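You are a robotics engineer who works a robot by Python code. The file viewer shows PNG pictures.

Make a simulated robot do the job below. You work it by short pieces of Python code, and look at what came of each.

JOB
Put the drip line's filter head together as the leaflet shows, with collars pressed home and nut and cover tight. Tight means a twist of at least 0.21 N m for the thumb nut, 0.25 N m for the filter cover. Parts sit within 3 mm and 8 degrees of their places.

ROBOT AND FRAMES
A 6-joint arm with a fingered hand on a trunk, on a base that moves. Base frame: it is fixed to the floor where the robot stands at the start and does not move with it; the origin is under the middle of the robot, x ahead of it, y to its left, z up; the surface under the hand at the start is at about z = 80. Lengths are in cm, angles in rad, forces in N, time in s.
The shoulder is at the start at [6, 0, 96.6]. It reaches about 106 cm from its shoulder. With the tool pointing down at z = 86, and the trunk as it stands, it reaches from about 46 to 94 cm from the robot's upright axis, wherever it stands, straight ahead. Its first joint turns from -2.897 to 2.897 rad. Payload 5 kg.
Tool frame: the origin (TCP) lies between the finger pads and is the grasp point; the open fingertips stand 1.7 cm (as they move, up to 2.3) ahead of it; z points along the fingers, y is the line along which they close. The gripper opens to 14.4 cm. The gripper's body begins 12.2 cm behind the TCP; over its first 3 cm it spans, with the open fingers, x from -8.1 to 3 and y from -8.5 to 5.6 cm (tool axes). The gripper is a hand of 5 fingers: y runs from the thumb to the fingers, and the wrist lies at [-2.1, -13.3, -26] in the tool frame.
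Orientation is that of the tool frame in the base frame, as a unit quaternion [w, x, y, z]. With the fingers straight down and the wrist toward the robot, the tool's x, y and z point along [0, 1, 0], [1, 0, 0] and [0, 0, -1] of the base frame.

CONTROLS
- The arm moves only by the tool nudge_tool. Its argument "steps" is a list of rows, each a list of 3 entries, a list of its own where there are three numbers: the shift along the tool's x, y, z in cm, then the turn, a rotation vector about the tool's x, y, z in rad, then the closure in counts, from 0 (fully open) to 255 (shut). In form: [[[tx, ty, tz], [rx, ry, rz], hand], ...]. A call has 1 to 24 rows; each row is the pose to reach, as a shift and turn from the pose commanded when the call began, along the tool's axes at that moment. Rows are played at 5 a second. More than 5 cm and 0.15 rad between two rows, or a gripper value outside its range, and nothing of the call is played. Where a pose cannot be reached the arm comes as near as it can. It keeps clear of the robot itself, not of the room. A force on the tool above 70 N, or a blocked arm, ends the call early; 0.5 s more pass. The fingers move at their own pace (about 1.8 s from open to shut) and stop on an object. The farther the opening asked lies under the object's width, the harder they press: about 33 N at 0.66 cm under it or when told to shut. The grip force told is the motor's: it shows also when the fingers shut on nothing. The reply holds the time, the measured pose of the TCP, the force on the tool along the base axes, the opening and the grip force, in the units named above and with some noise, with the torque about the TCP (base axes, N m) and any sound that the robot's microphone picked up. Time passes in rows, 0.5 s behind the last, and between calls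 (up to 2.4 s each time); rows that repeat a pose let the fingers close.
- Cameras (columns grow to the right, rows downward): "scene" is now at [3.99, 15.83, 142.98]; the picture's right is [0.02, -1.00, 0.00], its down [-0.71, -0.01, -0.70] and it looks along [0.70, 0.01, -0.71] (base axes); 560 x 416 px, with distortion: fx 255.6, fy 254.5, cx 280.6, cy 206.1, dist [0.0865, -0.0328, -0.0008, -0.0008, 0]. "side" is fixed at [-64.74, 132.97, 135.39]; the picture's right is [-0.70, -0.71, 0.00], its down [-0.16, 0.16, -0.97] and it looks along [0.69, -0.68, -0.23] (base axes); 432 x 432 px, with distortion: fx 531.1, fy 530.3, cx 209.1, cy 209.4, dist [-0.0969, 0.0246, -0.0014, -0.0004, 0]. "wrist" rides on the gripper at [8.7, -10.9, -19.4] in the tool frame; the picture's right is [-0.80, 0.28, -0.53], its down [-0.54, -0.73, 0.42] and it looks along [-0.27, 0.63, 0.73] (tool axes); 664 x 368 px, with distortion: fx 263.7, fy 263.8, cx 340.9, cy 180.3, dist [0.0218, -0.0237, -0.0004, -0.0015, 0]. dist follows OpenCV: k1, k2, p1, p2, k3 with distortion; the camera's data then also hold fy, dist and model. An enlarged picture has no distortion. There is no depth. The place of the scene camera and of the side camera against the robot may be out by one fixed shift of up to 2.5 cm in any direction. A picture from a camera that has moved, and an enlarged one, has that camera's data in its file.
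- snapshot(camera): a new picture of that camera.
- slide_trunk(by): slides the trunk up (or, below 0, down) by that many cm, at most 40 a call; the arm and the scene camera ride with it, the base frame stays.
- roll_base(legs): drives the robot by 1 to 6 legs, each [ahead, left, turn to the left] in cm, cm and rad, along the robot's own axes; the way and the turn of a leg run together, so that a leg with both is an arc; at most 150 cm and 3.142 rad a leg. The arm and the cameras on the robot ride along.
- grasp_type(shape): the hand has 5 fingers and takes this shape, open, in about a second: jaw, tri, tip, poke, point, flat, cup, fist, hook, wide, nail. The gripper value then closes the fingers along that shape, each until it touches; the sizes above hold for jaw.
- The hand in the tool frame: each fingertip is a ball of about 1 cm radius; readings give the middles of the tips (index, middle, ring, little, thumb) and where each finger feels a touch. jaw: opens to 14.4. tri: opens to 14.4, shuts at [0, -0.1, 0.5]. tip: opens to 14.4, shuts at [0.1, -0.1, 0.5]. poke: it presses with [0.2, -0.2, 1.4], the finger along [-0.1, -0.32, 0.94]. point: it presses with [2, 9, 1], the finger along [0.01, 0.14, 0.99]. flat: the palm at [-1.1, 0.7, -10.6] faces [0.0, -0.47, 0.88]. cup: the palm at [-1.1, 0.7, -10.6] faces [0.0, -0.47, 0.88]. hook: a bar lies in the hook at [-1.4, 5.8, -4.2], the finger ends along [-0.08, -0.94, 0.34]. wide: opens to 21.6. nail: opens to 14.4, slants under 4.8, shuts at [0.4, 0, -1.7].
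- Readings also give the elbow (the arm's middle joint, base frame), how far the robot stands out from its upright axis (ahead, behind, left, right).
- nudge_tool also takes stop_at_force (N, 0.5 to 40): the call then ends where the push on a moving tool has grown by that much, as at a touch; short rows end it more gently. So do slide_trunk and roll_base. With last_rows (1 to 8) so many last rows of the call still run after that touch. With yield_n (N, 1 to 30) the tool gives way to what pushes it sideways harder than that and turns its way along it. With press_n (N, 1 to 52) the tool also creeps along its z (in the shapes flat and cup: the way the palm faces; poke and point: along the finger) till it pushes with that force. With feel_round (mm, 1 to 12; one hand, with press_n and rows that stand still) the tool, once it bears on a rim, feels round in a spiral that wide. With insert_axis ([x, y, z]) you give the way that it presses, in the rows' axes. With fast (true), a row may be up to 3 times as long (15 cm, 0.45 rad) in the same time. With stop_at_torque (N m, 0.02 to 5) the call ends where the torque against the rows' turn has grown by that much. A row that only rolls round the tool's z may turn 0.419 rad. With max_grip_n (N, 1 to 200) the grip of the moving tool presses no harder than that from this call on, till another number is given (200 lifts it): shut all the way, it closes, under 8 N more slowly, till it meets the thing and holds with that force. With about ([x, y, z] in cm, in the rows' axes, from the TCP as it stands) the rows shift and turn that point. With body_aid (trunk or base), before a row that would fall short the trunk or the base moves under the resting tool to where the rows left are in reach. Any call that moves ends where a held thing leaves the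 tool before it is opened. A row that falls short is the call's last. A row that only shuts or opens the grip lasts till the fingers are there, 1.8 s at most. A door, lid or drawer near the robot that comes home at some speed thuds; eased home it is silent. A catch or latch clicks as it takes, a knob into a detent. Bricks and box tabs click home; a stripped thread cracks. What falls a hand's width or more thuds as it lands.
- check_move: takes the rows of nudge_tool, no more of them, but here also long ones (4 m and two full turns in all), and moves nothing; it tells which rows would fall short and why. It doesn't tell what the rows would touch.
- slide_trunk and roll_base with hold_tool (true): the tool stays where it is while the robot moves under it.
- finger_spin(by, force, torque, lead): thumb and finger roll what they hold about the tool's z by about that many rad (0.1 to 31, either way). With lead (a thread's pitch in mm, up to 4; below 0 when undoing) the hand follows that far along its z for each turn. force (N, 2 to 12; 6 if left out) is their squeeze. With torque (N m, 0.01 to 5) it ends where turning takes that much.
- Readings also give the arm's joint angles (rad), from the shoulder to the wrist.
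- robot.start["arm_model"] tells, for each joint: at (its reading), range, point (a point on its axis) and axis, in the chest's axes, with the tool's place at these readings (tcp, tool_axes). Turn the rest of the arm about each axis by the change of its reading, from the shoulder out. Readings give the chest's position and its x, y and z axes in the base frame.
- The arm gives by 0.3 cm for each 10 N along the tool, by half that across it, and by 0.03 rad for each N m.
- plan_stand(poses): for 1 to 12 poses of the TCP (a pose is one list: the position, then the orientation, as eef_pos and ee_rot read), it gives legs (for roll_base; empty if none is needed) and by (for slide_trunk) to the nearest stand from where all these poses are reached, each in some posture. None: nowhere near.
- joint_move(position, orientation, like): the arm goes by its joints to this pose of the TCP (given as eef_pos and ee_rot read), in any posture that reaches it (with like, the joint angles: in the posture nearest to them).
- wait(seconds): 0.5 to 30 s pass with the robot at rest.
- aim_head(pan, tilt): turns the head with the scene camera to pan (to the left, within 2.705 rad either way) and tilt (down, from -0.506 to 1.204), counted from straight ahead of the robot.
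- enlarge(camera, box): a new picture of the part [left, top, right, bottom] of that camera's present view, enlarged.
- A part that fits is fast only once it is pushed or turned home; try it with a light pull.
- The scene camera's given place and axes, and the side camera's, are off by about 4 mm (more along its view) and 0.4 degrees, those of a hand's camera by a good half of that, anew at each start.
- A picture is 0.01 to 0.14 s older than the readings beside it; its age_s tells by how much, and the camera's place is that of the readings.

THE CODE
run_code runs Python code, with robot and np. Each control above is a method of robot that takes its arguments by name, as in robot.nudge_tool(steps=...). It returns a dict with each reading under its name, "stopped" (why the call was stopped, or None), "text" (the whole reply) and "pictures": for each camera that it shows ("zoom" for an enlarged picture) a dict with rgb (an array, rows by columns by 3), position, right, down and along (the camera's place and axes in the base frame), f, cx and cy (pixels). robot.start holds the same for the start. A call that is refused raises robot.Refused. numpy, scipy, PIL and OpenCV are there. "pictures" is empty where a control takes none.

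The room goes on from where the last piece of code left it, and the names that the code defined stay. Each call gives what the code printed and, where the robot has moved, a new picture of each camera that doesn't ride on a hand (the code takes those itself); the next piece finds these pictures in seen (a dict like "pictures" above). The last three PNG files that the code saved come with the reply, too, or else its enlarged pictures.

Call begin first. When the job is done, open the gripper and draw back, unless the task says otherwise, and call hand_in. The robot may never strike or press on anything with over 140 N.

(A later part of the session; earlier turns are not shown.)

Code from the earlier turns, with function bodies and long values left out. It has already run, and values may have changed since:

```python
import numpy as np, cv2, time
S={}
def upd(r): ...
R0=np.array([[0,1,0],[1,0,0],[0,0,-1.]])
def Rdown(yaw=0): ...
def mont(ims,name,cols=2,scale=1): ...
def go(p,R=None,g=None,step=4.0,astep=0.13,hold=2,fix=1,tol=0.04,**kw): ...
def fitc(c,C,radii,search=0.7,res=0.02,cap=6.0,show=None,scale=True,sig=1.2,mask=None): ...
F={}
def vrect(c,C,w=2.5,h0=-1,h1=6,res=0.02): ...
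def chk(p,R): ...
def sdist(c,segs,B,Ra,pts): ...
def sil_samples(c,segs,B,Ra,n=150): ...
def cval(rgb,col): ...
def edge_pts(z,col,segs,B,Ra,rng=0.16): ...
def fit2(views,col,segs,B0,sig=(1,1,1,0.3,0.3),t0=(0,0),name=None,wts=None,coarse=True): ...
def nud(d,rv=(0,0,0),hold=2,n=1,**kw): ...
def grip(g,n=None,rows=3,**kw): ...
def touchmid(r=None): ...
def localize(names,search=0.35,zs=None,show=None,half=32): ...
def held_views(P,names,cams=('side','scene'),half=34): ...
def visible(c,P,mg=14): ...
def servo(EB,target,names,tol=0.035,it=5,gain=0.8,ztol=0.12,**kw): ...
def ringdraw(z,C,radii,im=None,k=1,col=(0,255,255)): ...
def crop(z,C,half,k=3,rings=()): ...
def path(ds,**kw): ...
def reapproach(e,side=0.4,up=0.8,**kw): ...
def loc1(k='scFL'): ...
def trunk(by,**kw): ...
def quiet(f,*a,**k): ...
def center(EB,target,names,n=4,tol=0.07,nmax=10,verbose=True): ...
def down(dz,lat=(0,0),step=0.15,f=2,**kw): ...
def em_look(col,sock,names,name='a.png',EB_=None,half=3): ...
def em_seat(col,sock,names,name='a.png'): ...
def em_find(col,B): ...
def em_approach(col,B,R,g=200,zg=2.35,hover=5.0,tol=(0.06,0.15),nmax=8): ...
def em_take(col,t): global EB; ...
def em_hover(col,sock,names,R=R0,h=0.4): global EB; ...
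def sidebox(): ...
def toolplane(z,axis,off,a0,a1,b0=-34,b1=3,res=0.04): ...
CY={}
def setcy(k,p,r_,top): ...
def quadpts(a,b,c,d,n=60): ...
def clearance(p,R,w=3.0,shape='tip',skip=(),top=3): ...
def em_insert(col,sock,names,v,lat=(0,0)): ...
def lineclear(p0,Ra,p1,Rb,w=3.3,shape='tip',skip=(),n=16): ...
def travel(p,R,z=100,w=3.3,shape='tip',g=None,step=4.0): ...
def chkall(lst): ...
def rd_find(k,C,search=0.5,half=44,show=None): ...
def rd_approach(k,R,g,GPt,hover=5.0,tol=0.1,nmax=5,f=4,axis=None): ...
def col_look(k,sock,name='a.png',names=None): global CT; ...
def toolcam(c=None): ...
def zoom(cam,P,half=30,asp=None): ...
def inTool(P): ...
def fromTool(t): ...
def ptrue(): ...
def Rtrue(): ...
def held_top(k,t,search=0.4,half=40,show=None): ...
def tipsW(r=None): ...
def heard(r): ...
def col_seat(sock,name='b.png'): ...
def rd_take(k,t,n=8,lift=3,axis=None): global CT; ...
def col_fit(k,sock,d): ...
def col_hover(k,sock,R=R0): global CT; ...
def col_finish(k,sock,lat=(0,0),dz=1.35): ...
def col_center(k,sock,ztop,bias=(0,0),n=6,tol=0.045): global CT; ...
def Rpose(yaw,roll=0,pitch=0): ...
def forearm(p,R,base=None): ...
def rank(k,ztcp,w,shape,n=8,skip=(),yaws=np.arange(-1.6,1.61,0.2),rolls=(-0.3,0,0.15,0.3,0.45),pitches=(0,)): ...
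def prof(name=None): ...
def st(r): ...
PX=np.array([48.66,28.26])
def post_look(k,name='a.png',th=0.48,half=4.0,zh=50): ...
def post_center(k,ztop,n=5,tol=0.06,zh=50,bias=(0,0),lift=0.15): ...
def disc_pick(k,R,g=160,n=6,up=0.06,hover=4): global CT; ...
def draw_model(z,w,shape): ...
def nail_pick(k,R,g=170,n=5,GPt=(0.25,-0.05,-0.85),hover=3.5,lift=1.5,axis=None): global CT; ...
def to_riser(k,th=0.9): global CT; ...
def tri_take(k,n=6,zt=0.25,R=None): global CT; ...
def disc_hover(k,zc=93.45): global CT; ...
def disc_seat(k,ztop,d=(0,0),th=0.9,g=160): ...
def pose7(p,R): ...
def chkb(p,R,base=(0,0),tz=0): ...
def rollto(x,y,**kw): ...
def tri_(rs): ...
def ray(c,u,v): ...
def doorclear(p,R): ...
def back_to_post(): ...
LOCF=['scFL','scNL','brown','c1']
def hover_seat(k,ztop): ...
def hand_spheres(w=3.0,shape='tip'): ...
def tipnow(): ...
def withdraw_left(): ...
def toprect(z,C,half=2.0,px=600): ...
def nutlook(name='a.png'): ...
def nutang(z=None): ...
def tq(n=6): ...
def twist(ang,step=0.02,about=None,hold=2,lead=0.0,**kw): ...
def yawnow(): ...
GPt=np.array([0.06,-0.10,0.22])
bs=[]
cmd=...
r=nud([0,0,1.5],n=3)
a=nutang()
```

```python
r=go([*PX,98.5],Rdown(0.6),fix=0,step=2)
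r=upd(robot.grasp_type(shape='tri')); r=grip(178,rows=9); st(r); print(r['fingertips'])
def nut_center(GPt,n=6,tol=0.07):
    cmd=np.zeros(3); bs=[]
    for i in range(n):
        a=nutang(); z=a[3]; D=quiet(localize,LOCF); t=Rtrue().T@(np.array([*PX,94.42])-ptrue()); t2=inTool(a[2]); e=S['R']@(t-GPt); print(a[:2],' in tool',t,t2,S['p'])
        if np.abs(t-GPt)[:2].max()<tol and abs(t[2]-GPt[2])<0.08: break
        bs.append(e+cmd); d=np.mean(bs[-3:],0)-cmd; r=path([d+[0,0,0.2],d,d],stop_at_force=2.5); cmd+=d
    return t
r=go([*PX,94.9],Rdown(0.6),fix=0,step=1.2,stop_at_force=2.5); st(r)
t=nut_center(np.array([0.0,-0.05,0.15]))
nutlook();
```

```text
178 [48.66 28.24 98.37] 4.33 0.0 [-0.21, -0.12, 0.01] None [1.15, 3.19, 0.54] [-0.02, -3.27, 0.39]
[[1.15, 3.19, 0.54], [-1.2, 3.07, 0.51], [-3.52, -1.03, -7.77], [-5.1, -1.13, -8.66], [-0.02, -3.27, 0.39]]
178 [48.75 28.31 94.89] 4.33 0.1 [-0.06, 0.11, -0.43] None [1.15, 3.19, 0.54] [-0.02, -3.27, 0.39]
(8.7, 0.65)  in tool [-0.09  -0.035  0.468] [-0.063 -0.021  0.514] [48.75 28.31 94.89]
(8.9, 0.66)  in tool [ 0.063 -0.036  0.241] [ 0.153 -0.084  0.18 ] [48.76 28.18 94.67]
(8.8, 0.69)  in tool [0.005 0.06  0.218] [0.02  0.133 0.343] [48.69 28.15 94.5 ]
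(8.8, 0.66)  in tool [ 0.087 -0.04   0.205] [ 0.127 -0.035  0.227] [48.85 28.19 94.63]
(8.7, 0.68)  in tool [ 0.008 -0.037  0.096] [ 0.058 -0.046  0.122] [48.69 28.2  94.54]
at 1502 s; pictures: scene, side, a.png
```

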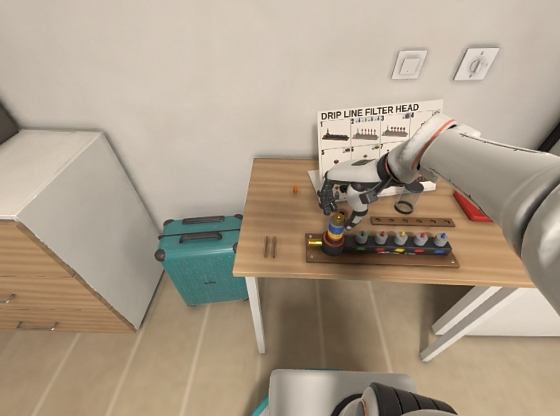

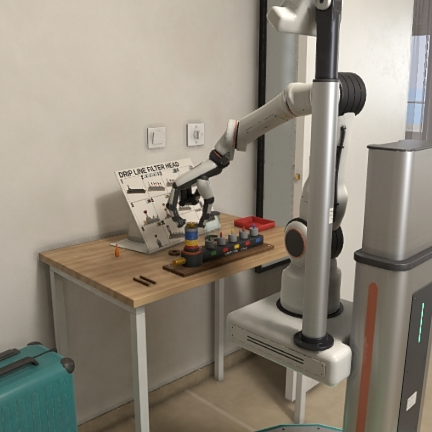

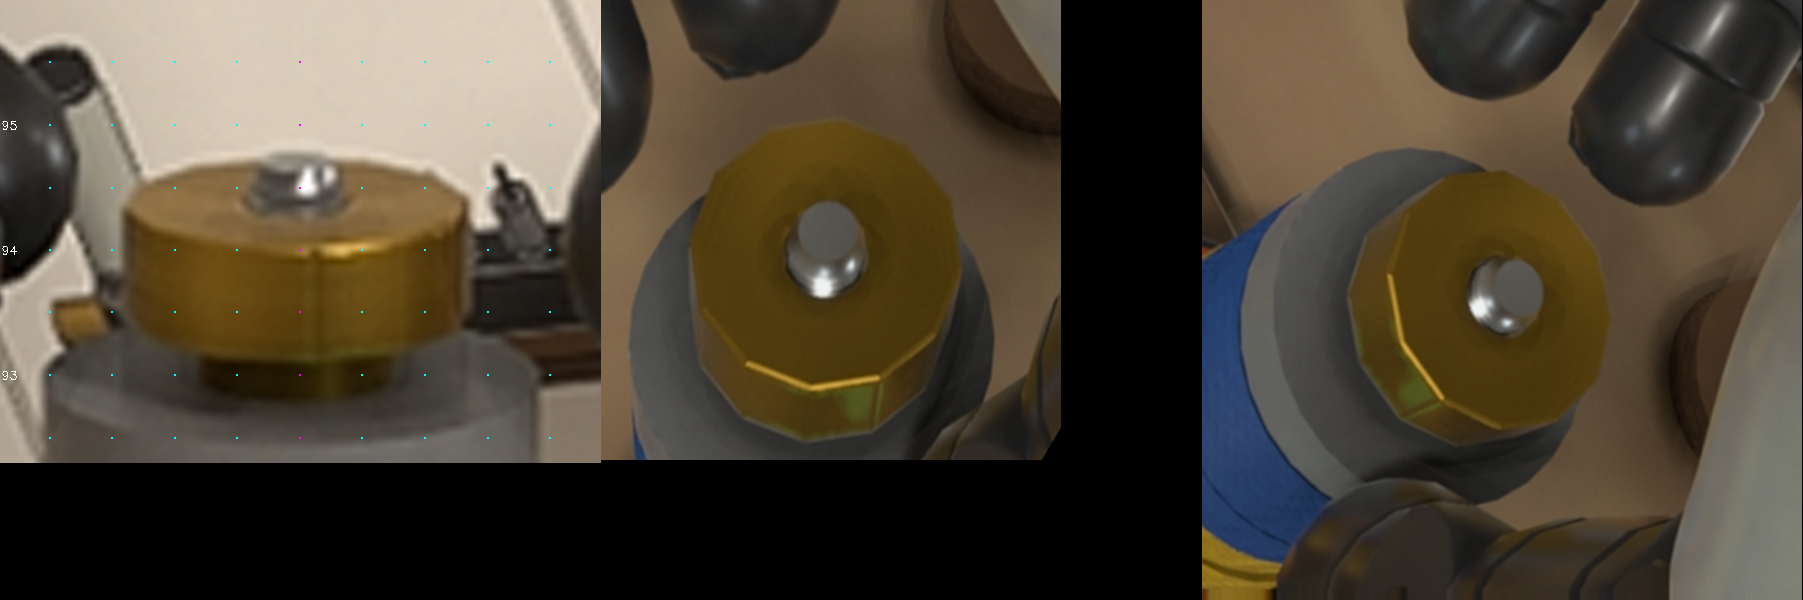

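```python
r=grip(255,8,rows=4); st(r)
r=grip(255,15,rows=3); st(r); print(tq(3)); print(r['fingertips'])
def tighten_steps(n,goal,da=0.06,about=(0,-0.05,0),ang=True,fmax=7):
    for i in range(n):
        r=twist(da,0.02,about=about,stop_at_torque=0.2); T=tq(3); a=nutang() if ang else (None,None)
        print(round(yawnow(),1),'nut',a[:2],'T',T,r['gripper_width'],r['grasp_force'],[r['fingertips'][j] for j in (0,1,4)],heard(r))
        if T[2]>goal or r['stopped'] or np.linalg.norm(T[3:])>fmax: break
tighten_steps(5,0.25)
print(S['r'].get('touch'))
nutlook();
```

```text
255 [48.68 28.19 94.55] 1.9 5.7 [-0.1, 0.01, 0.32] [[0.74, 1.24, 0.59], [-0.6, 1.34, 0.6], None, None, [-0.02, -1.32, 0.38]] [1.19, 1.79, 0.6] [-0.04, -2.22, 0.39]
255 [48.67 28.19 94.56] 1.75 12.1 [-0.52, -0.47, 0.04] [[0.68, 1.48, 0.85], [-0.63, 1.18, 0.49], None, None, [-0.03, -1.32, 0.43]] [1.18, 1.84, 0.51] [-0.05, -2.1, 0.41]
[ 0.007 -0.033 -0.047 -0.843 -0.393 -0.243]
[[1.18, 1.84, 0.51], [-1.24, 1.71, 0.56], [-3.61, -0.59, -9.28], [-5.22, -0.81, -10.0], [-0.05, -2.1, 0.41]]
31.0 nut (8.5, 0.44) T [ 0.047 -0.013  0.01  -2.457 -1.457 -0.08 ] 1.6 15.1 [[1.26, 1.68, 0.59], [-1.11, 1.72, 0.47], [-0.1, -2.13, 0.41]] []
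27.7 nut (7.6, 0.39) T [ 0.    -0.037  0.127 -2.093 -1.41   0.9  ] 1.6 14.0 [[1.26, 1.68, 0.59], [-1.11, 1.72, 0.47], [-0.1, -2.13, 0.41]] []
24.5 nut (6.7, 0.41) T [ 0.043 -0.017  0.19  -1.993 -1.927  0.093] 1.77 15.3 [[1.27, 1.64, 0.47], [-1.24, 1.63, 0.57], [-0.1, -2.13, 0.41]] []
21.2 nut (5.3, 0.43) T [ 0.07  -0.057  0.257 -4.997 -1.557  0.92 ] 1.87 15.3 [[1.27, 1.64, 0.47], [-1.24, 1.63, 0.57], [0.03, -2.08, 0.43]] []
[[0.72, 1.33, 0.77], [-0.86, 1.1, 0.54], None, None, [0.1, -1.33, 0.37]]
at 1517 s; pictures: scene, side, a.png
```

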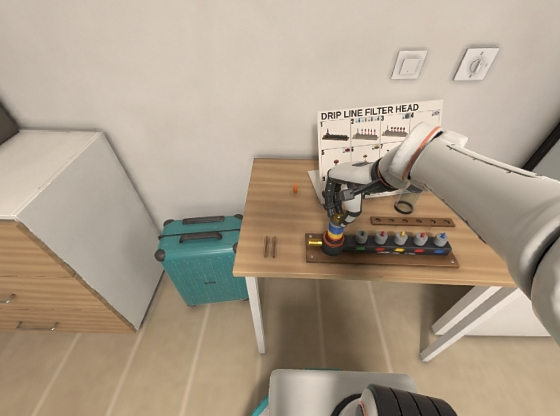

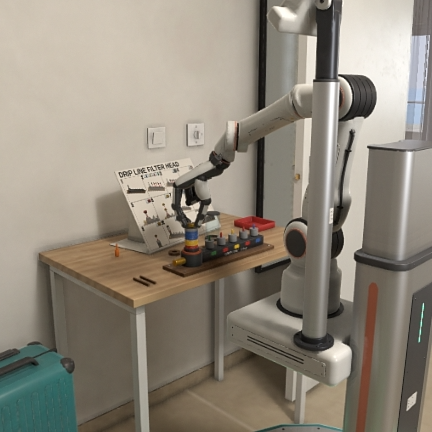

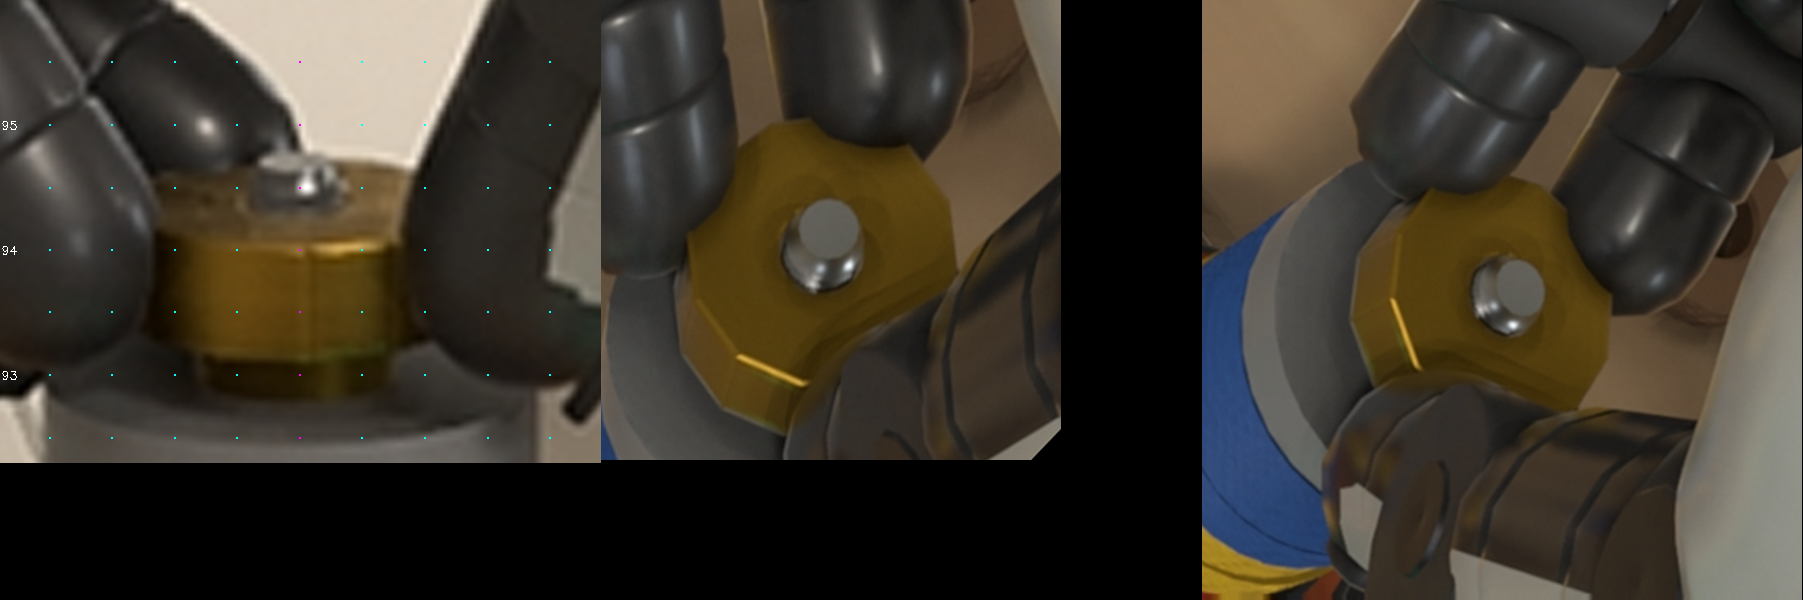

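```python
r=path([[-0.06,-0.02,0.02]]*3); print(tq(3),r.get('touch'))
for i in range(4):
    r=twist(0.03,0.015,about=(0,-0.05,0),stop_at_torque=0.12); T=tq(4); a=nutang()
    print(round(yawnow(),1),'nut',a[:2],'T',T,S['r'].get('touch'),heard(r))
    if T[2]>0.305 or r['stopped'] or np.linalg.norm(T[3:])>9: break
r=grip(178,rows=5); st(r); print(heard(r),tq(3))
a=nutang(); print(a[:2])
nutlook();
```

```text
[ 0.023 -0.057  0.243 -2.503  0.41  -0.19 ] [[0.72, 1.46, 0.64], [-0.84, 1.19, 0.51], None, None, [0.13, -1.19, 0.43]]
19.2 nut (2.9, 0.44) T [ 0.042 -0.018  0.255 -3.788 -0.442  0.07 ] [[0.7, 1.32, 0.62], [-0.75, 1.08, 0.47], None, None, [0.17, -1.35, 0.43]] []
17.8 nut (1.5, 0.44) T [ 0.023 -0.017  0.268 -1.925  0.875  0.103] [[0.73, 1.32, 0.46], [-0.84, 1.1, 0.54], None, None, [0.27, -1.16, 0.37]] []
15.7 nut (-1.2, 0.39) T [-0.008 -0.008  0.23  -1.478  0.595  0.027] [[0.68, 1.24, 0.48], [-0.85, 1.07, 0.49], None, None, [0.05, -1.2, 0.34]] []
14.1 nut (-1.8, 0.39) T [ 0.022 -0.035  0.202 -1.3   -0.072 -0.08 ] [[0.7, 1.28, 0.5], [-0.7, 1.1, 0.47], None, None, [0.04, -1.16, 0.4]] []
178 [48.73 28.16 94.48] 4.51 0.1 [-0.17, 0.15, -0.4] None [1.2, 3.2, 0.47] [0.0, -3.3, 0.4]
[] [-0.02   0.013 -0.01  -0.013 -0.15  -0.007]
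(-0.3, 0.6)
at 1535 s; pictures: scene, side, a.png
```

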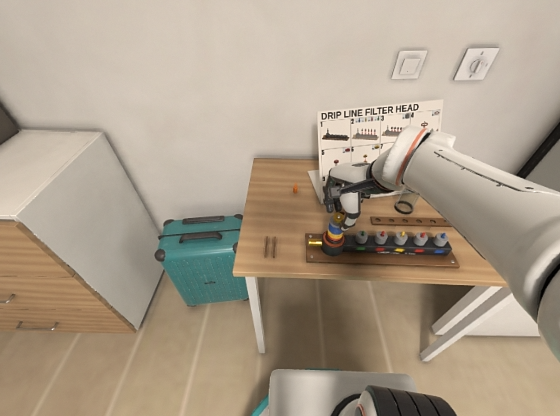

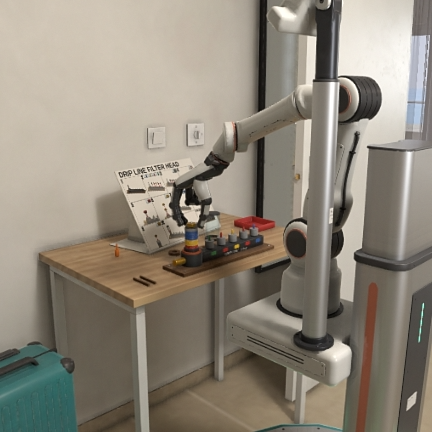

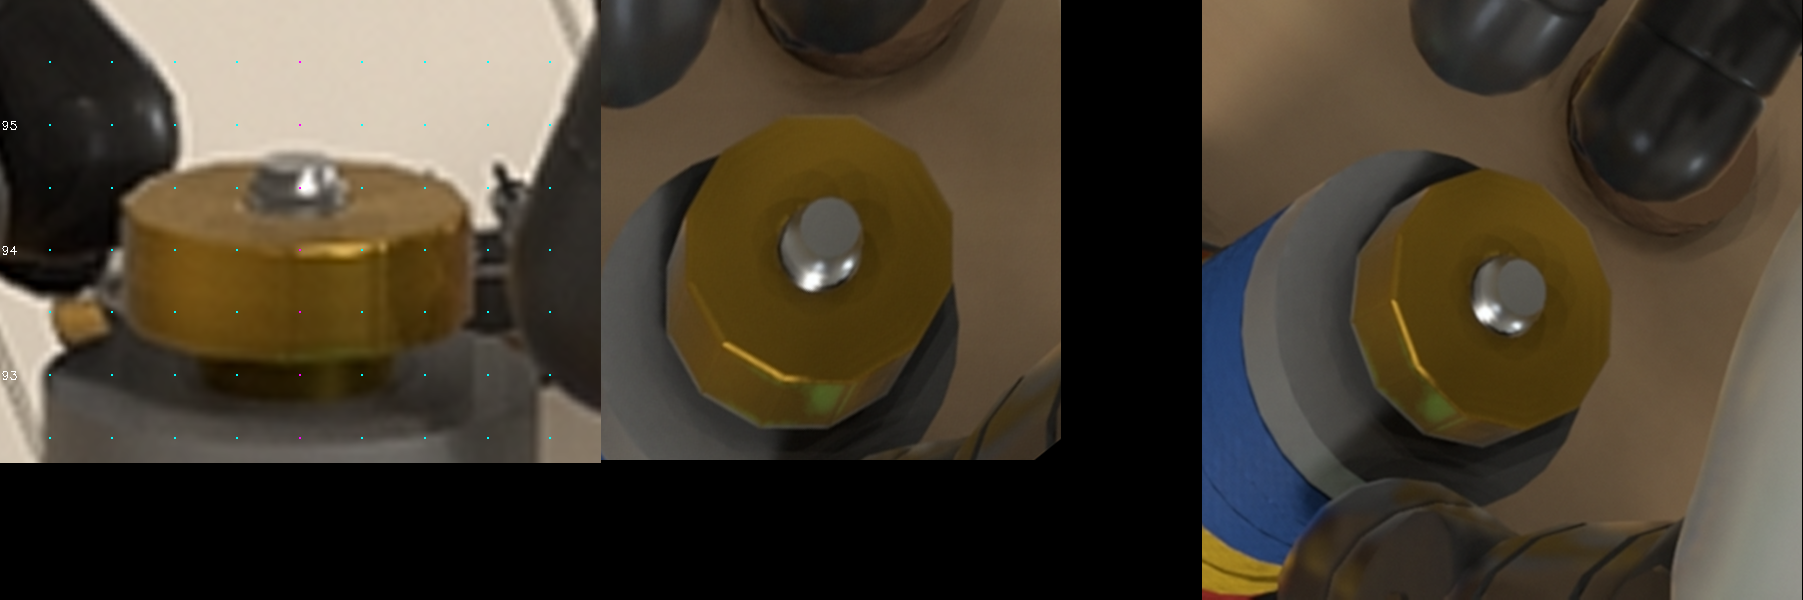

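```python
def tq(n=6):
    v=[]
    for i in range(n):
        r=upd(robot.wait(seconds=0.5)); v.append([*r['ft_torque'],*(r.get('mean force') or r['ft_force'])])
        if heard(r): print('HEARD',heard(r))
    tq.v=np.array(v); return np.mean(v,0).round(3)
r=twist(-0.30,0.06,about=(0,-0.05,0)); print(yawnow())
t=nut_center(np.array([0.0,-0.02,0.2]))
r=grip(255,8,rows=4); r=grip(255,18,rows=4); st(r); print(tq(3))
for i in range(6):
    r=twist(0.10,0.02,about=(0,-0.03,0),stop_at_torque=0.25,hold=1); t0=r['ft_torque'][2]; T=tq(3); a=nutang()
    print(round(yawnow(),1),'nut',a[:2],'first',t0,tq.v[:,2],'T',T,[S['r']['touch'][j] for j in (0,1,4)],heard(r))
    if T[2]>0.29 or r['stopped'] or np.linalg.norm(T[3:])>9: break
```

```text
30.824257960154878
(-0.4, 0.64)  in tool [-0.036 -0.048  0.148] [ 0.06  -0.103  0.113] [48.75 28.17 94.52]
255 [48.71 28.17 94.52] 1.79 12.3 [-1.12, 0.17, 0.19] [[0.78, 1.26, 0.69], [-0.84, 1.18, 0.51], None, None, [-0.15, -1.26, 0.43]] [1.16, 1.69, 0.62] [-0.05, -2.05, 0.39]
[ 0.02 -0.02  0.01 -1.25  0.44  0.18]
25.2 nut (-0.2, 0.44) first 0.04 [ 0.    0.05 -0.01] T [ 0.007 -0.007  0.013 -1.793 -0.23   0.013] [[0.74, 1.11, 0.49], [-0.74, 1.32, 0.52], [-0.15, -1.23, 0.44]] []
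19.9 nut (-0.9, 0.51) first 0.11 [0.13 0.14 0.16] T [ 0.007 -0.013  0.143 -1.797  0.707 -0.033] [[0.74, 1.1, 0.5], [-0.66, 1.23, 0.49], [-0.09, -1.19, 0.49]] []
14.1 nut (-3.4, 0.39) first 0.25 [0.26 0.27 0.26] T [ 0.04  -0.027  0.263 -2.45   1.547 -0.08 ] [[0.79, 1.25, 0.68], [-0.75, 1.17, 0.45], [0.07, -1.24, 0.38]] []
8.6 nut (-11.7, 0.31) first 0.22 [0.18 0.18 0.21] T [ 0.033 -0.017  0.19  -1.293  3.25   0.007] [[0.8, 1.21, 0.67], [-0.7, 1.17, 0.5], [0.2, -1.16, 0.42]] []
2.7 nut (14.6, 0.32) first 0.19 [0.15 0.11 0.18] T [ 0.04   0.     0.147 -1.72   4.567  0.423] [[0.78, 1.2, 0.5], [-0.69, 1.24, 0.43], [0.08, -1.19, 0.37]] []
-2.8 nut (13.7, 0.31) first 0.23 [0.25 0.21 0.24] T [ 0.013  0.023  0.233 -1.81   4.837 -0.06 ] [[0.65, 1.2, 0.55], [-0.83, 1.12, 0.57], [0.08, -1.23, 0.41]] []
at 1559 s; pictures: scene, side, 3328_zoom.png, 3334_zoom.png, 3340_zoom.png
```

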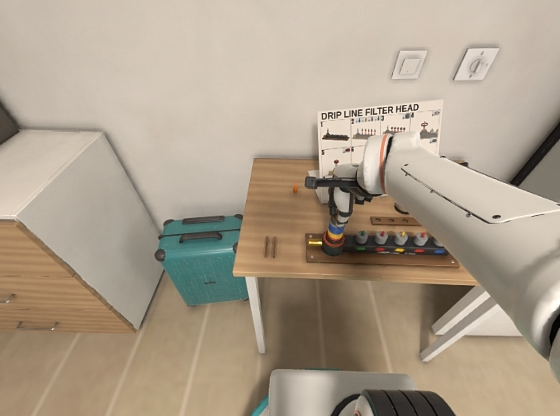

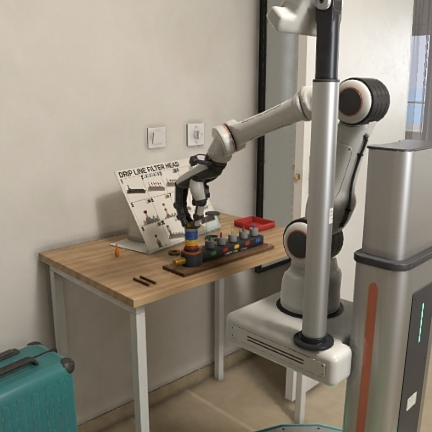

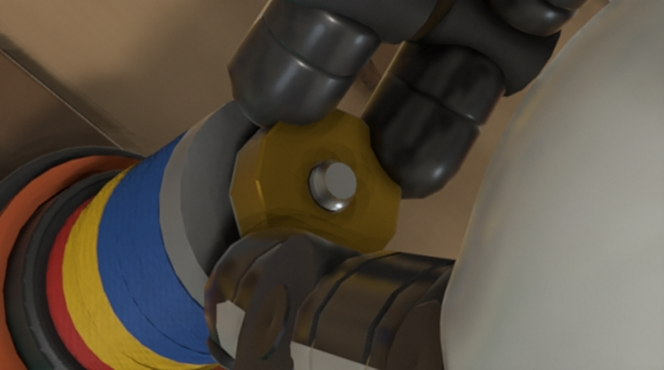

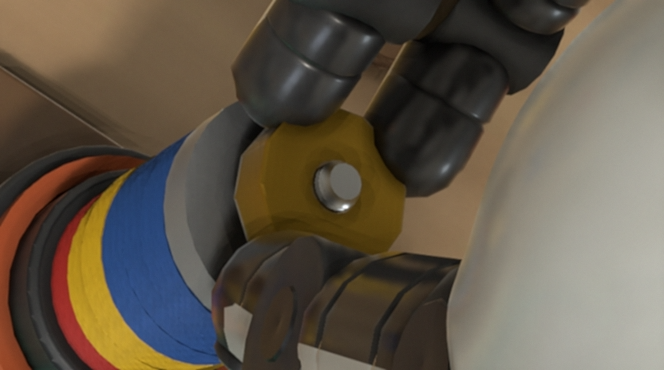

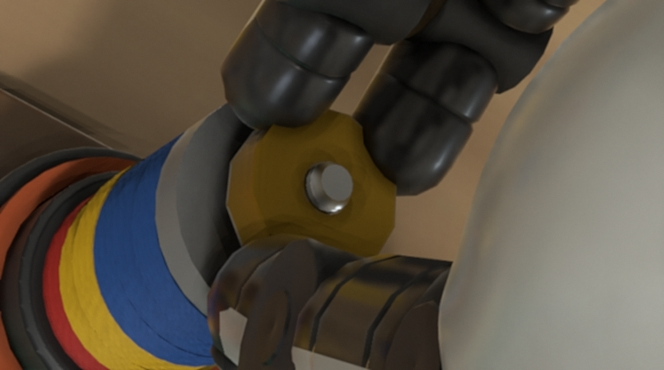

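```python
r=grip(178,rows=5); a=nutang(); print(a[:2])
fl=a[0]%30+30
r=twist(-np.radians(fl-yawnow()),0.1,about=(0,-0.05,0)); print(yawnow())
t=nut_center(np.array([0.0,-0.02,0.2]))
r=grip(255,8,rows=4); r=grip(255,18,rows=4); st(r); print(tq(3))
r=twist(0.66,0.03,about=(0,-0.03,0),stop_at_torque=0.30,hold=1); t0=r['ft_torque'][2]; T=tq(3); a=nutang()
print(round(yawnow(),1),'nut',a[:2],'first',t0,tq.v[:,2],'T',T,[S['r']['touch'][j] for j in (0,1,4)],heard(r))
nutlook();
```

```text
(13.3, 0.59)
42.20332570333794
(13.8, 0.6)  in tool [-0.125 -0.007  0.069] [-0.023 -0.068  0.019] [48.6  28.39 94.66]
(13.8, 0.6)  in tool [ 0.006 -0.027  0.205] [ 0.067 -0.072  0.161] [48.78 28.18 94.62]
255 [48.76 28.19 94.7 ] 1.85 17.9 [-0.87, 1.17, 0.13] [[0.8, 1.18, 0.48], [-0.65, 1.06, 0.62], None, None, [0.06, -1.27, 0.5]] [1.33, 1.83, 0.57] [0.02, -2.02, 0.36]
[ 0.017 -0.027  0.04  -0.97   0.44  -0.267]
4.6 nut (13.3, 0.31) first 0.2 [0.16 0.11 0.12] T [-0.003  0.063  0.13  -4.01   4.16  -0.223] [[0.69, 1.06, 0.51], [-0.7, 1.13, 0.47], [0.1, -1.31, 0.62]] []
at 1579 s; pictures: scene, side, a.png
```

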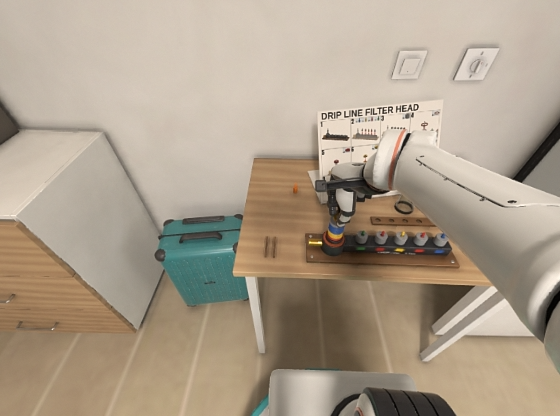

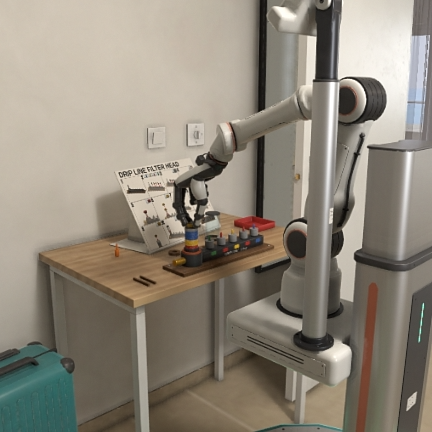

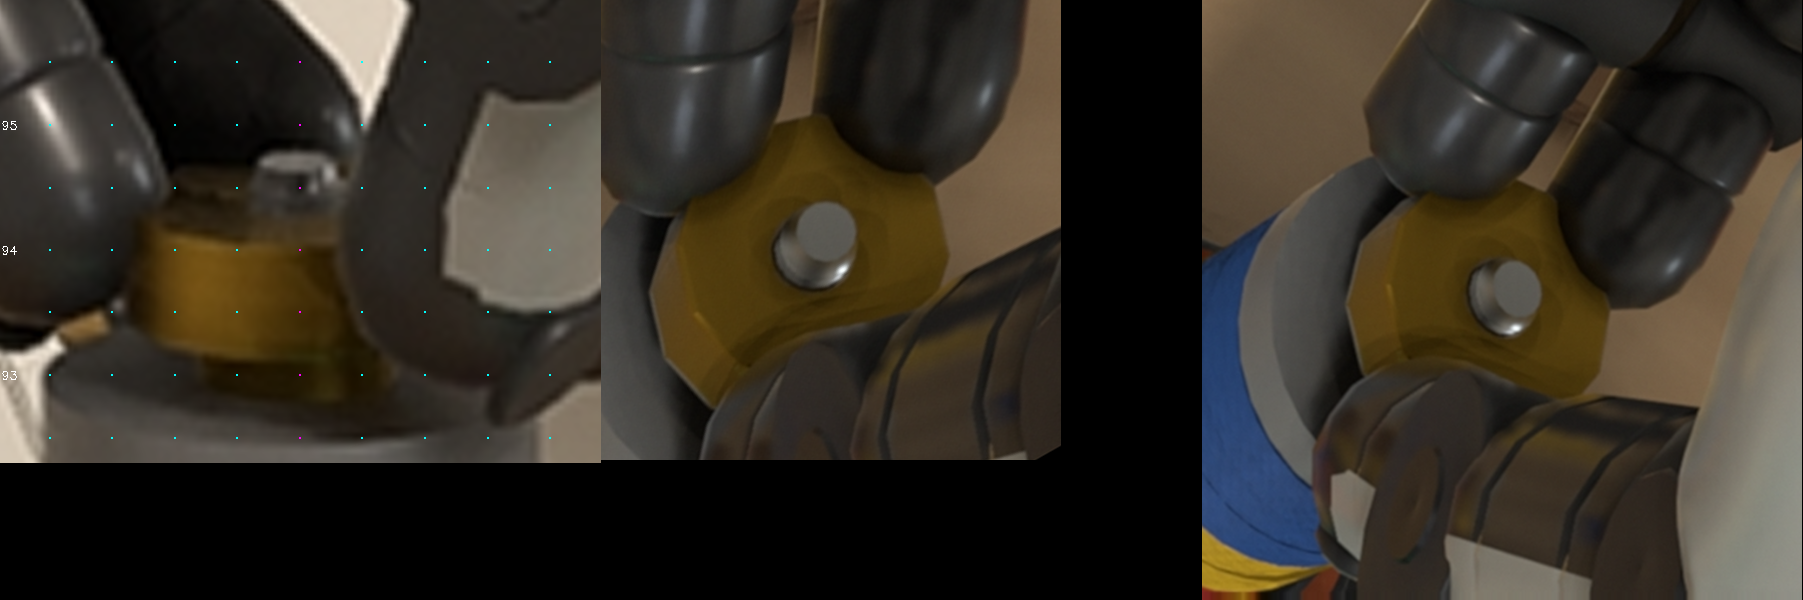

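```python
r=grip(178,rows=5); a=nutang(); print(a[:2])
fl=a[0]%30+30+6
r=twist(-np.radians(fl-yawnow()),0.1,about=(0,-0.05,0)); print(yawnow())
t=nut_center(np.array([0.0,-0.02,0.18]))
r=grip(255,8,rows=4); r=grip(255,26,rows=5); st(r); print(tq(3)); ims=[]
for i in range(9):
    r=twist(0.05,0.025,about=(0,-0.03,0),stop_at_torque=0.25,hold=1); t0=r['ft_torque'][2]; T=tq(3); a=nutang(); ims.append(toprect(a[3],a[2],1.8,300))
    print(round(yawnow(),1),'nut',a[:2],'first',t0,tq.v[:,2],'T',T,S['r']['grasp_force'],heard(r))
    if T[2]>0.32 or r['stopped'] or np.linalg.norm(T[3:])>10: break
print([S['r']['touch'][j] for j in (0,1,4)])
mont(ims,'a.png',5)
```

```text
(13.1, 0.56)
49.03611288407841
(13.3, 0.64)  in tool [ 0.127 -0.072  0.289] [ 0.173 -0.098  0.268] [48.91 28.2  94.75]
(13.6, 0.58)  in tool [-0.019 -0.041  0.118] [ 0.069 -0.12   0.046] [48.67 28.23 94.55]
255 [48.67 28.24 94.56] 1.37 26.1 [1.4, 1.95, -0.12] [[0.9, 1.45, 1.29], [-0.7, 1.03, 0.49], None, None, [0.04, -1.32, 0.38]] [1.47, 1.55, 0.58] [0.04, -2.08, 0.38]
[ 0.123 -0.06  -0.07   2.043  0.757  0.02 ]
46.1 nut (12.5, 0.34) first 0.01 [0.02 0.09 0.09] T [ 0.137 -0.067  0.067  2.533  1.047  0.2  ] 26.0 []
43.3 nut (12.9, 0.32) first 0.16 [0.22 0.21 0.18] T [ 0.2   -0.053  0.203 -0.843  2.677  0.86 ] 25.7 []
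40.8 nut (12.4, 0.31) first 0.25 [0.29 0.3  0.31] T [ 0.157 -0.063  0.3    1.927  2.373  0.163] 25.9 []
38.3 nut (11.3, 0.39) first 0.43 [0.39 0.4  0.38] T [ 0.177 -0.05   0.39  -0.367  2.297  0.043] 26.1 []
[[0.8, 1.47, 1.2], [-0.78, 1.1, 0.6], [0.09, -1.31, 0.36]]
at 1599 s; pictures: scene, side, a.png
```

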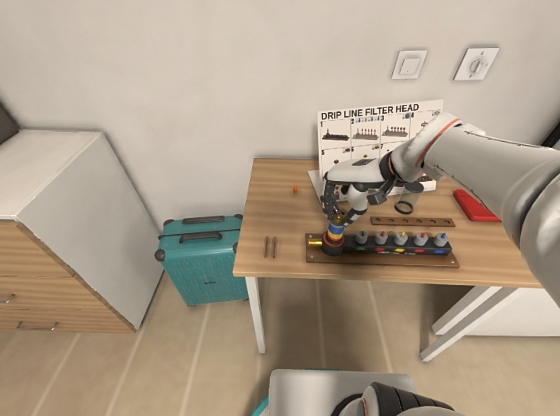

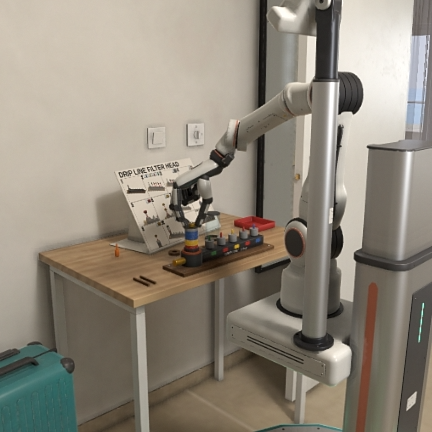

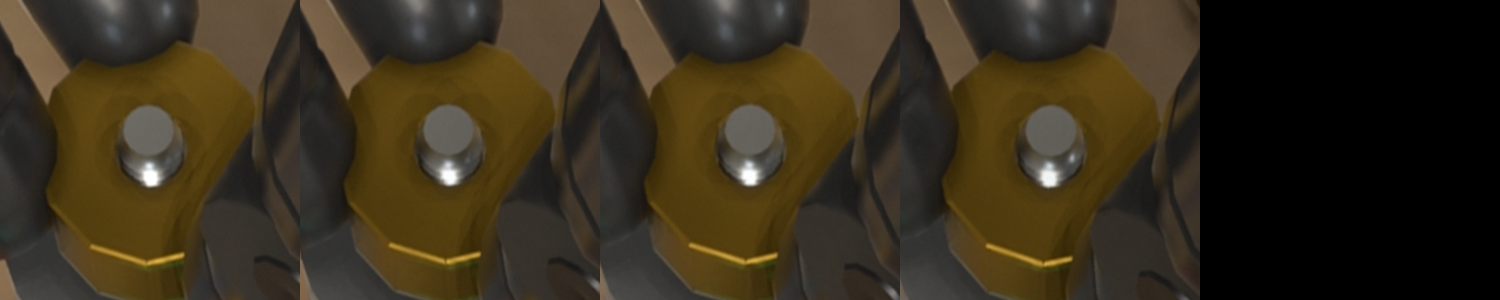

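```python
r=grip(178,rows=5); print(heard(r)); a=nutang(); print(a[:2])
def twistw(ang,step=0.02,about=None,hold=2,lead=0.0,**kw):
    ax=S['R'].T@np.array([0,0,-1.]); n=max(1,int(round(abs(ang)/step)))
    rows=[[list(map(float,ax*lead*ang*i/n/(2*np.pi))),list(map(float,ax*ang*i/n)),int(S['g'])] for i in range(1,n+1)]; rows+=[rows[-1]]*hold
    if about is not None: kw['about']=[float(v) for v in about]
    r=upd(robot.nudge_tool(steps=rows,**kw))
    if r['stopped']: print('STOPPED',r['stopped'][:90])
    return r
fl=np.radians(a[0]%30+30+6)
r=go([*S['p'][:2],94.9],Rpose(fl,0,0.035),fix=0,step=1,stop_at_force=3)
t=nut_center(np.array([0.0,-0.02,0.30]))
r=grip(255,8,rows=4); r=grip(255,20,rows=5); st(r); print(tq(3)); ims=[]
for i in range(10):
    r=twistw(0.05,0.025,about=(0,-0.03,0.3),stop_at_torque=0.25,hold=1); t0=r['ft_torque'][2]; T=tq(3); a=nutang(); ims.append(toprect(a[3],a[2],1.8,300))
    print(round(yawnow(),1),'nut',a[:2],'first',t0,'T',T,[S['r']['touch'][j] for j in (0,1,4)],heard(r))
    if T[2]>0.30 or r['stopped'] or np.linalg.norm(T[3:])>7: break
mont(ims,'b.png',5); nutlook();
```

```text
[]
(11.5, 0.61)
(11.2, 0.6)  in tool [0.025 0.012 0.486] [ 0.071 -0.041  0.466] [48.56 28.32 94.92]
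(11.5, 0.62)  in tool [-0.051  0.037  0.349] [-0.02   0.024  0.361] [48.57 28.27 94.75]
255 [48.57 28.24 94.74] 1.94 14.2 [-0.45, 0.45, 0.02] [[0.68, 1.3, 0.52], [-0.68, 1.21, 0.55], None, None, [0.17, -1.17, 0.46]] [1.33, 1.77, 0.56] [0.0, -1.96, 0.44]
[ 0.    -0.007  0.013 -1.223  1.447  0.007]
44.8 nut (11.4, 0.42) first 0.09 T [ 0.     0.04   0.087 -3.133 -0.823  0.14 ] [[0.73, 1.25, 0.61], [-0.83, 1.1, 0.62], [-0.01, -1.2, 0.49]] []
41.8 nut (11.6, 0.4) first 0.12 T [-0.007  0.037  0.15  -3.047  1.11  -0.013] [[0.75, 1.25, 0.6], [-0.95, 1.24, 0.57], [0.05, -1.18, 0.47]] []
39.2 nut (11.0, 0.4) first 0.24 T [ 0.007  0.007  0.22  -5.097 -0.003  0.137] [[0.72, 1.16, 0.62], [-0.87, 1.14, 0.65], [-0.02, -1.27, 0.58]] []
36.5 nut (11.1, 0.44) first 0.29 T [-0.013  0.03   0.29  -1.857 -1.387  0.007] [[0.67, 1.12, 0.6], [-0.89, 1.11, 0.65], [0.09, -1.16, 0.46]] []
33.9 nut (9.7, 0.43) first 0.38 T [-0.02   0.04   0.373 -2.147 -1.867  0.147] [[0.72, 1.23, 0.62], [-0.92, 1.12, 0.55], [0.12, -1.32, 0.66]] []
at 1620 s; pictures: scene, side, b.png, a.png
```

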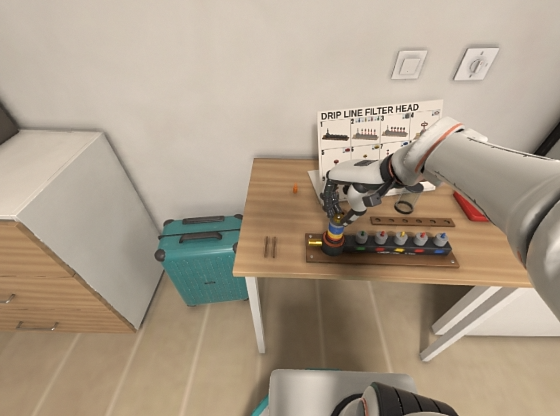

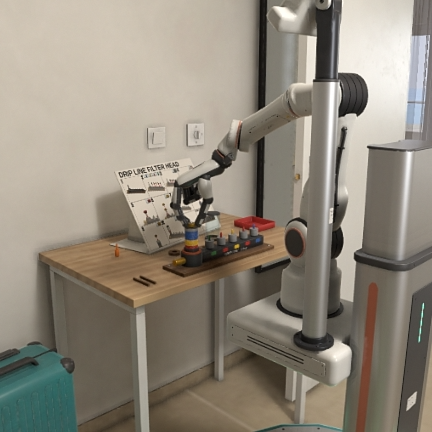

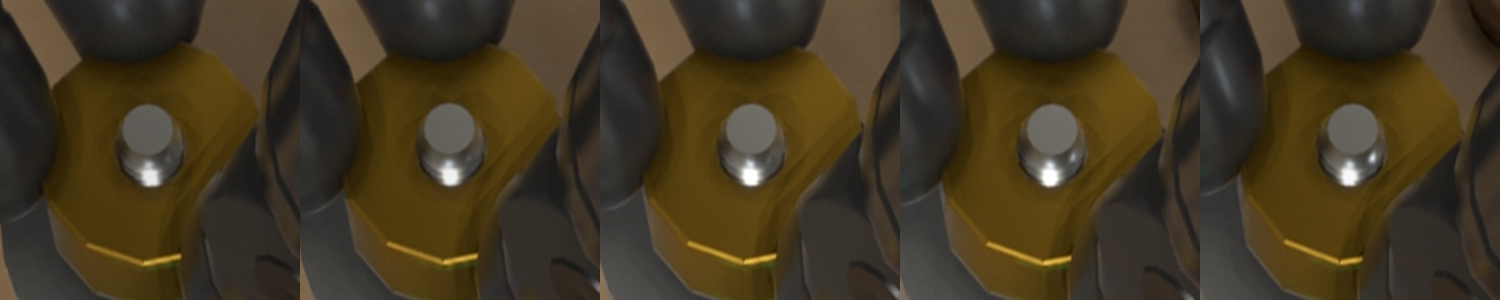

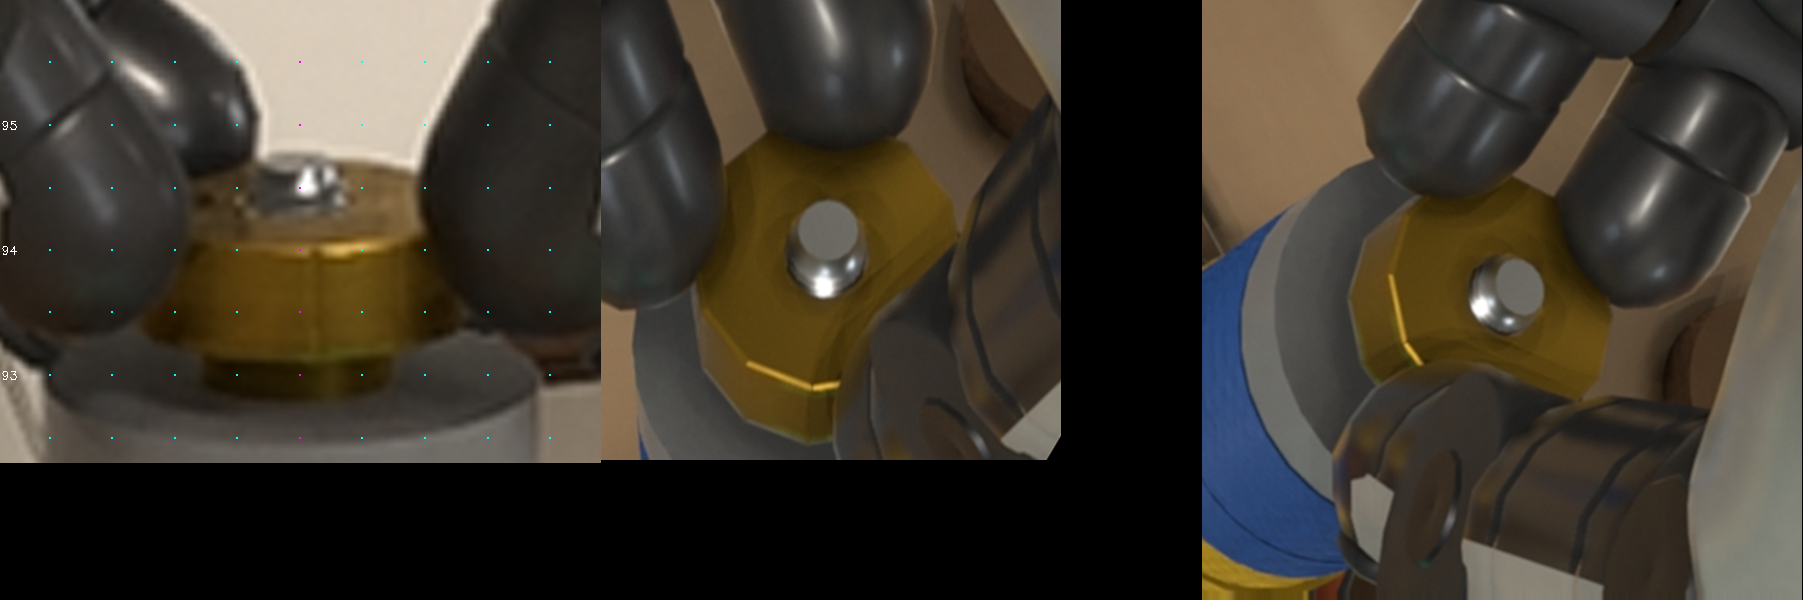

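```python
r=grip(170,8,rows=5); st(r); print(heard(r)); a=nutang(); print(a[:2])
r=go([*S['p'][:2],99.5],fix=0,step=1.5)
setcy('nutOn',PX,1.4,94.45)
print(CY['cover'])
for yw in (-0.6,-0.3,0,0.3,0.6):
    print(yw,[clearance([66.1,2.0,z_],Rdown(yw),8.2,'tri',skip=('cover',),top=2) for z_ in (88.6,93)],chk([66.1,2.0,88.6],Rdown(yw))[:22])
r=go([55,14,100],R0,g=110,fix=0,step=2.5)
mont([vrect(zoom('side',[*PX,90],40),[*PX,84],4.2,0,12,0.02),vrect(zoom('side',[66.1,2.0,85],36),[66.1,2.0,79.5],4.2,0,12,0.02)],'a.png',2)
```

```text
170 [48.69 28.17 94.78] 4.93 0.1 [-0.48, -0.12, -0.22] None [1.13, 3.34, 0.49] [-0.02, -3.42, 0.35]
[]
(9.7, 0.65)
(66.0, 2.0, 2.95, 90.25)
-0.6 [[('leaf', 4.7), ('board', 9.6)], [('leaf', 6.9), ('s4', 11.9)]] every row is in reach

-0.3 [[('leaf', 4.1), ('board', 9.1)], [('leaf', 6.3), ('s4', 11.4)]] every row is in reach

0 [[('leaf', 3.9), ('board', 8.9)], [('leaf', 6.0), ('s5', 11.3)]] every row is in reach

0.3 [[('leaf', 3.8), ('board', 9.1)], [('leaf', 6.0), ('s5', 11.4)]] every row is in reach

0.6 [[('leaf', 3.9), ('board', 9.6)], [('leaf', 6.1), ('s5', 12.0)]] every row is in reach
at 1625 s; pictures: scene, side, a.png
```

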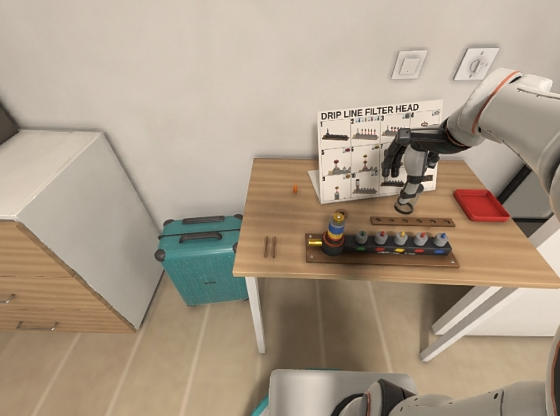

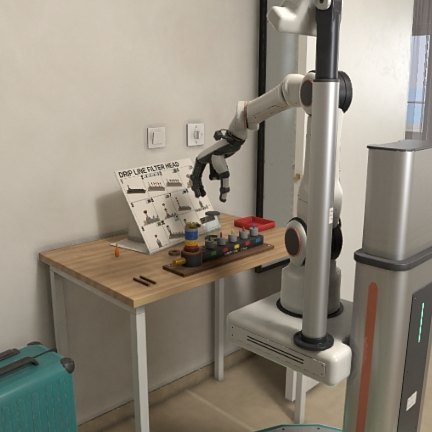

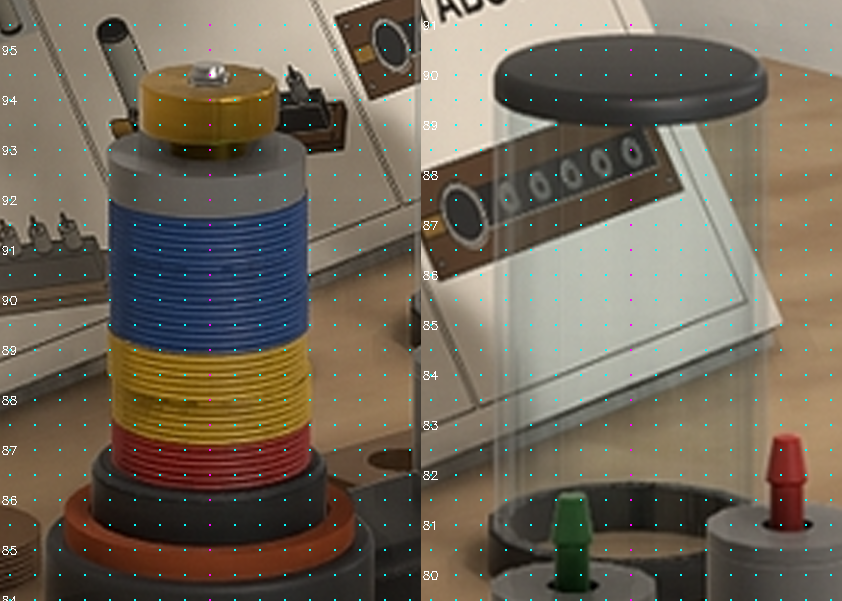

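```python
k='cover'; F[k]=dict(C=np.array([66.1,2.0,89.85]),radii=[2.72]); C=F[k]['C']
r=go([66.0,2.0,94],R0,g=110,fix=0,step=2.5); st(r)
z=zoom('wrist',C,60); P,s_,sc_=fitc(z,C,[2.72],search=0.6,scale=False); print(P,sc_)
zb=zoom('wrist',[66.1,2,81],50); Pb,s_,scb=fitc(zb,np.array([66.1,2,81.0]),[2.38,2.85],search=0.6,scale=False); print(Pb,scb)
mont([dict(rgb=ringdraw(z,P,[2.72])),dict(rgb=ringdraw(zb,Pb,[2.38,2.85]))],'a.png',2)
```

```text
110 [65.92  2.17 93.98] 8.08 0.0 [0.36, -0.39, -0.13] None [1.17, 5.15, 0.5] [0.03, -5.22, 0.48]
[66.334  1.91  89.85 ] 1.2950452014129843
[66.347  1.9   81.   ] 0.5835868963223284
at 1628 s; pictures: scene, side, a.png
```

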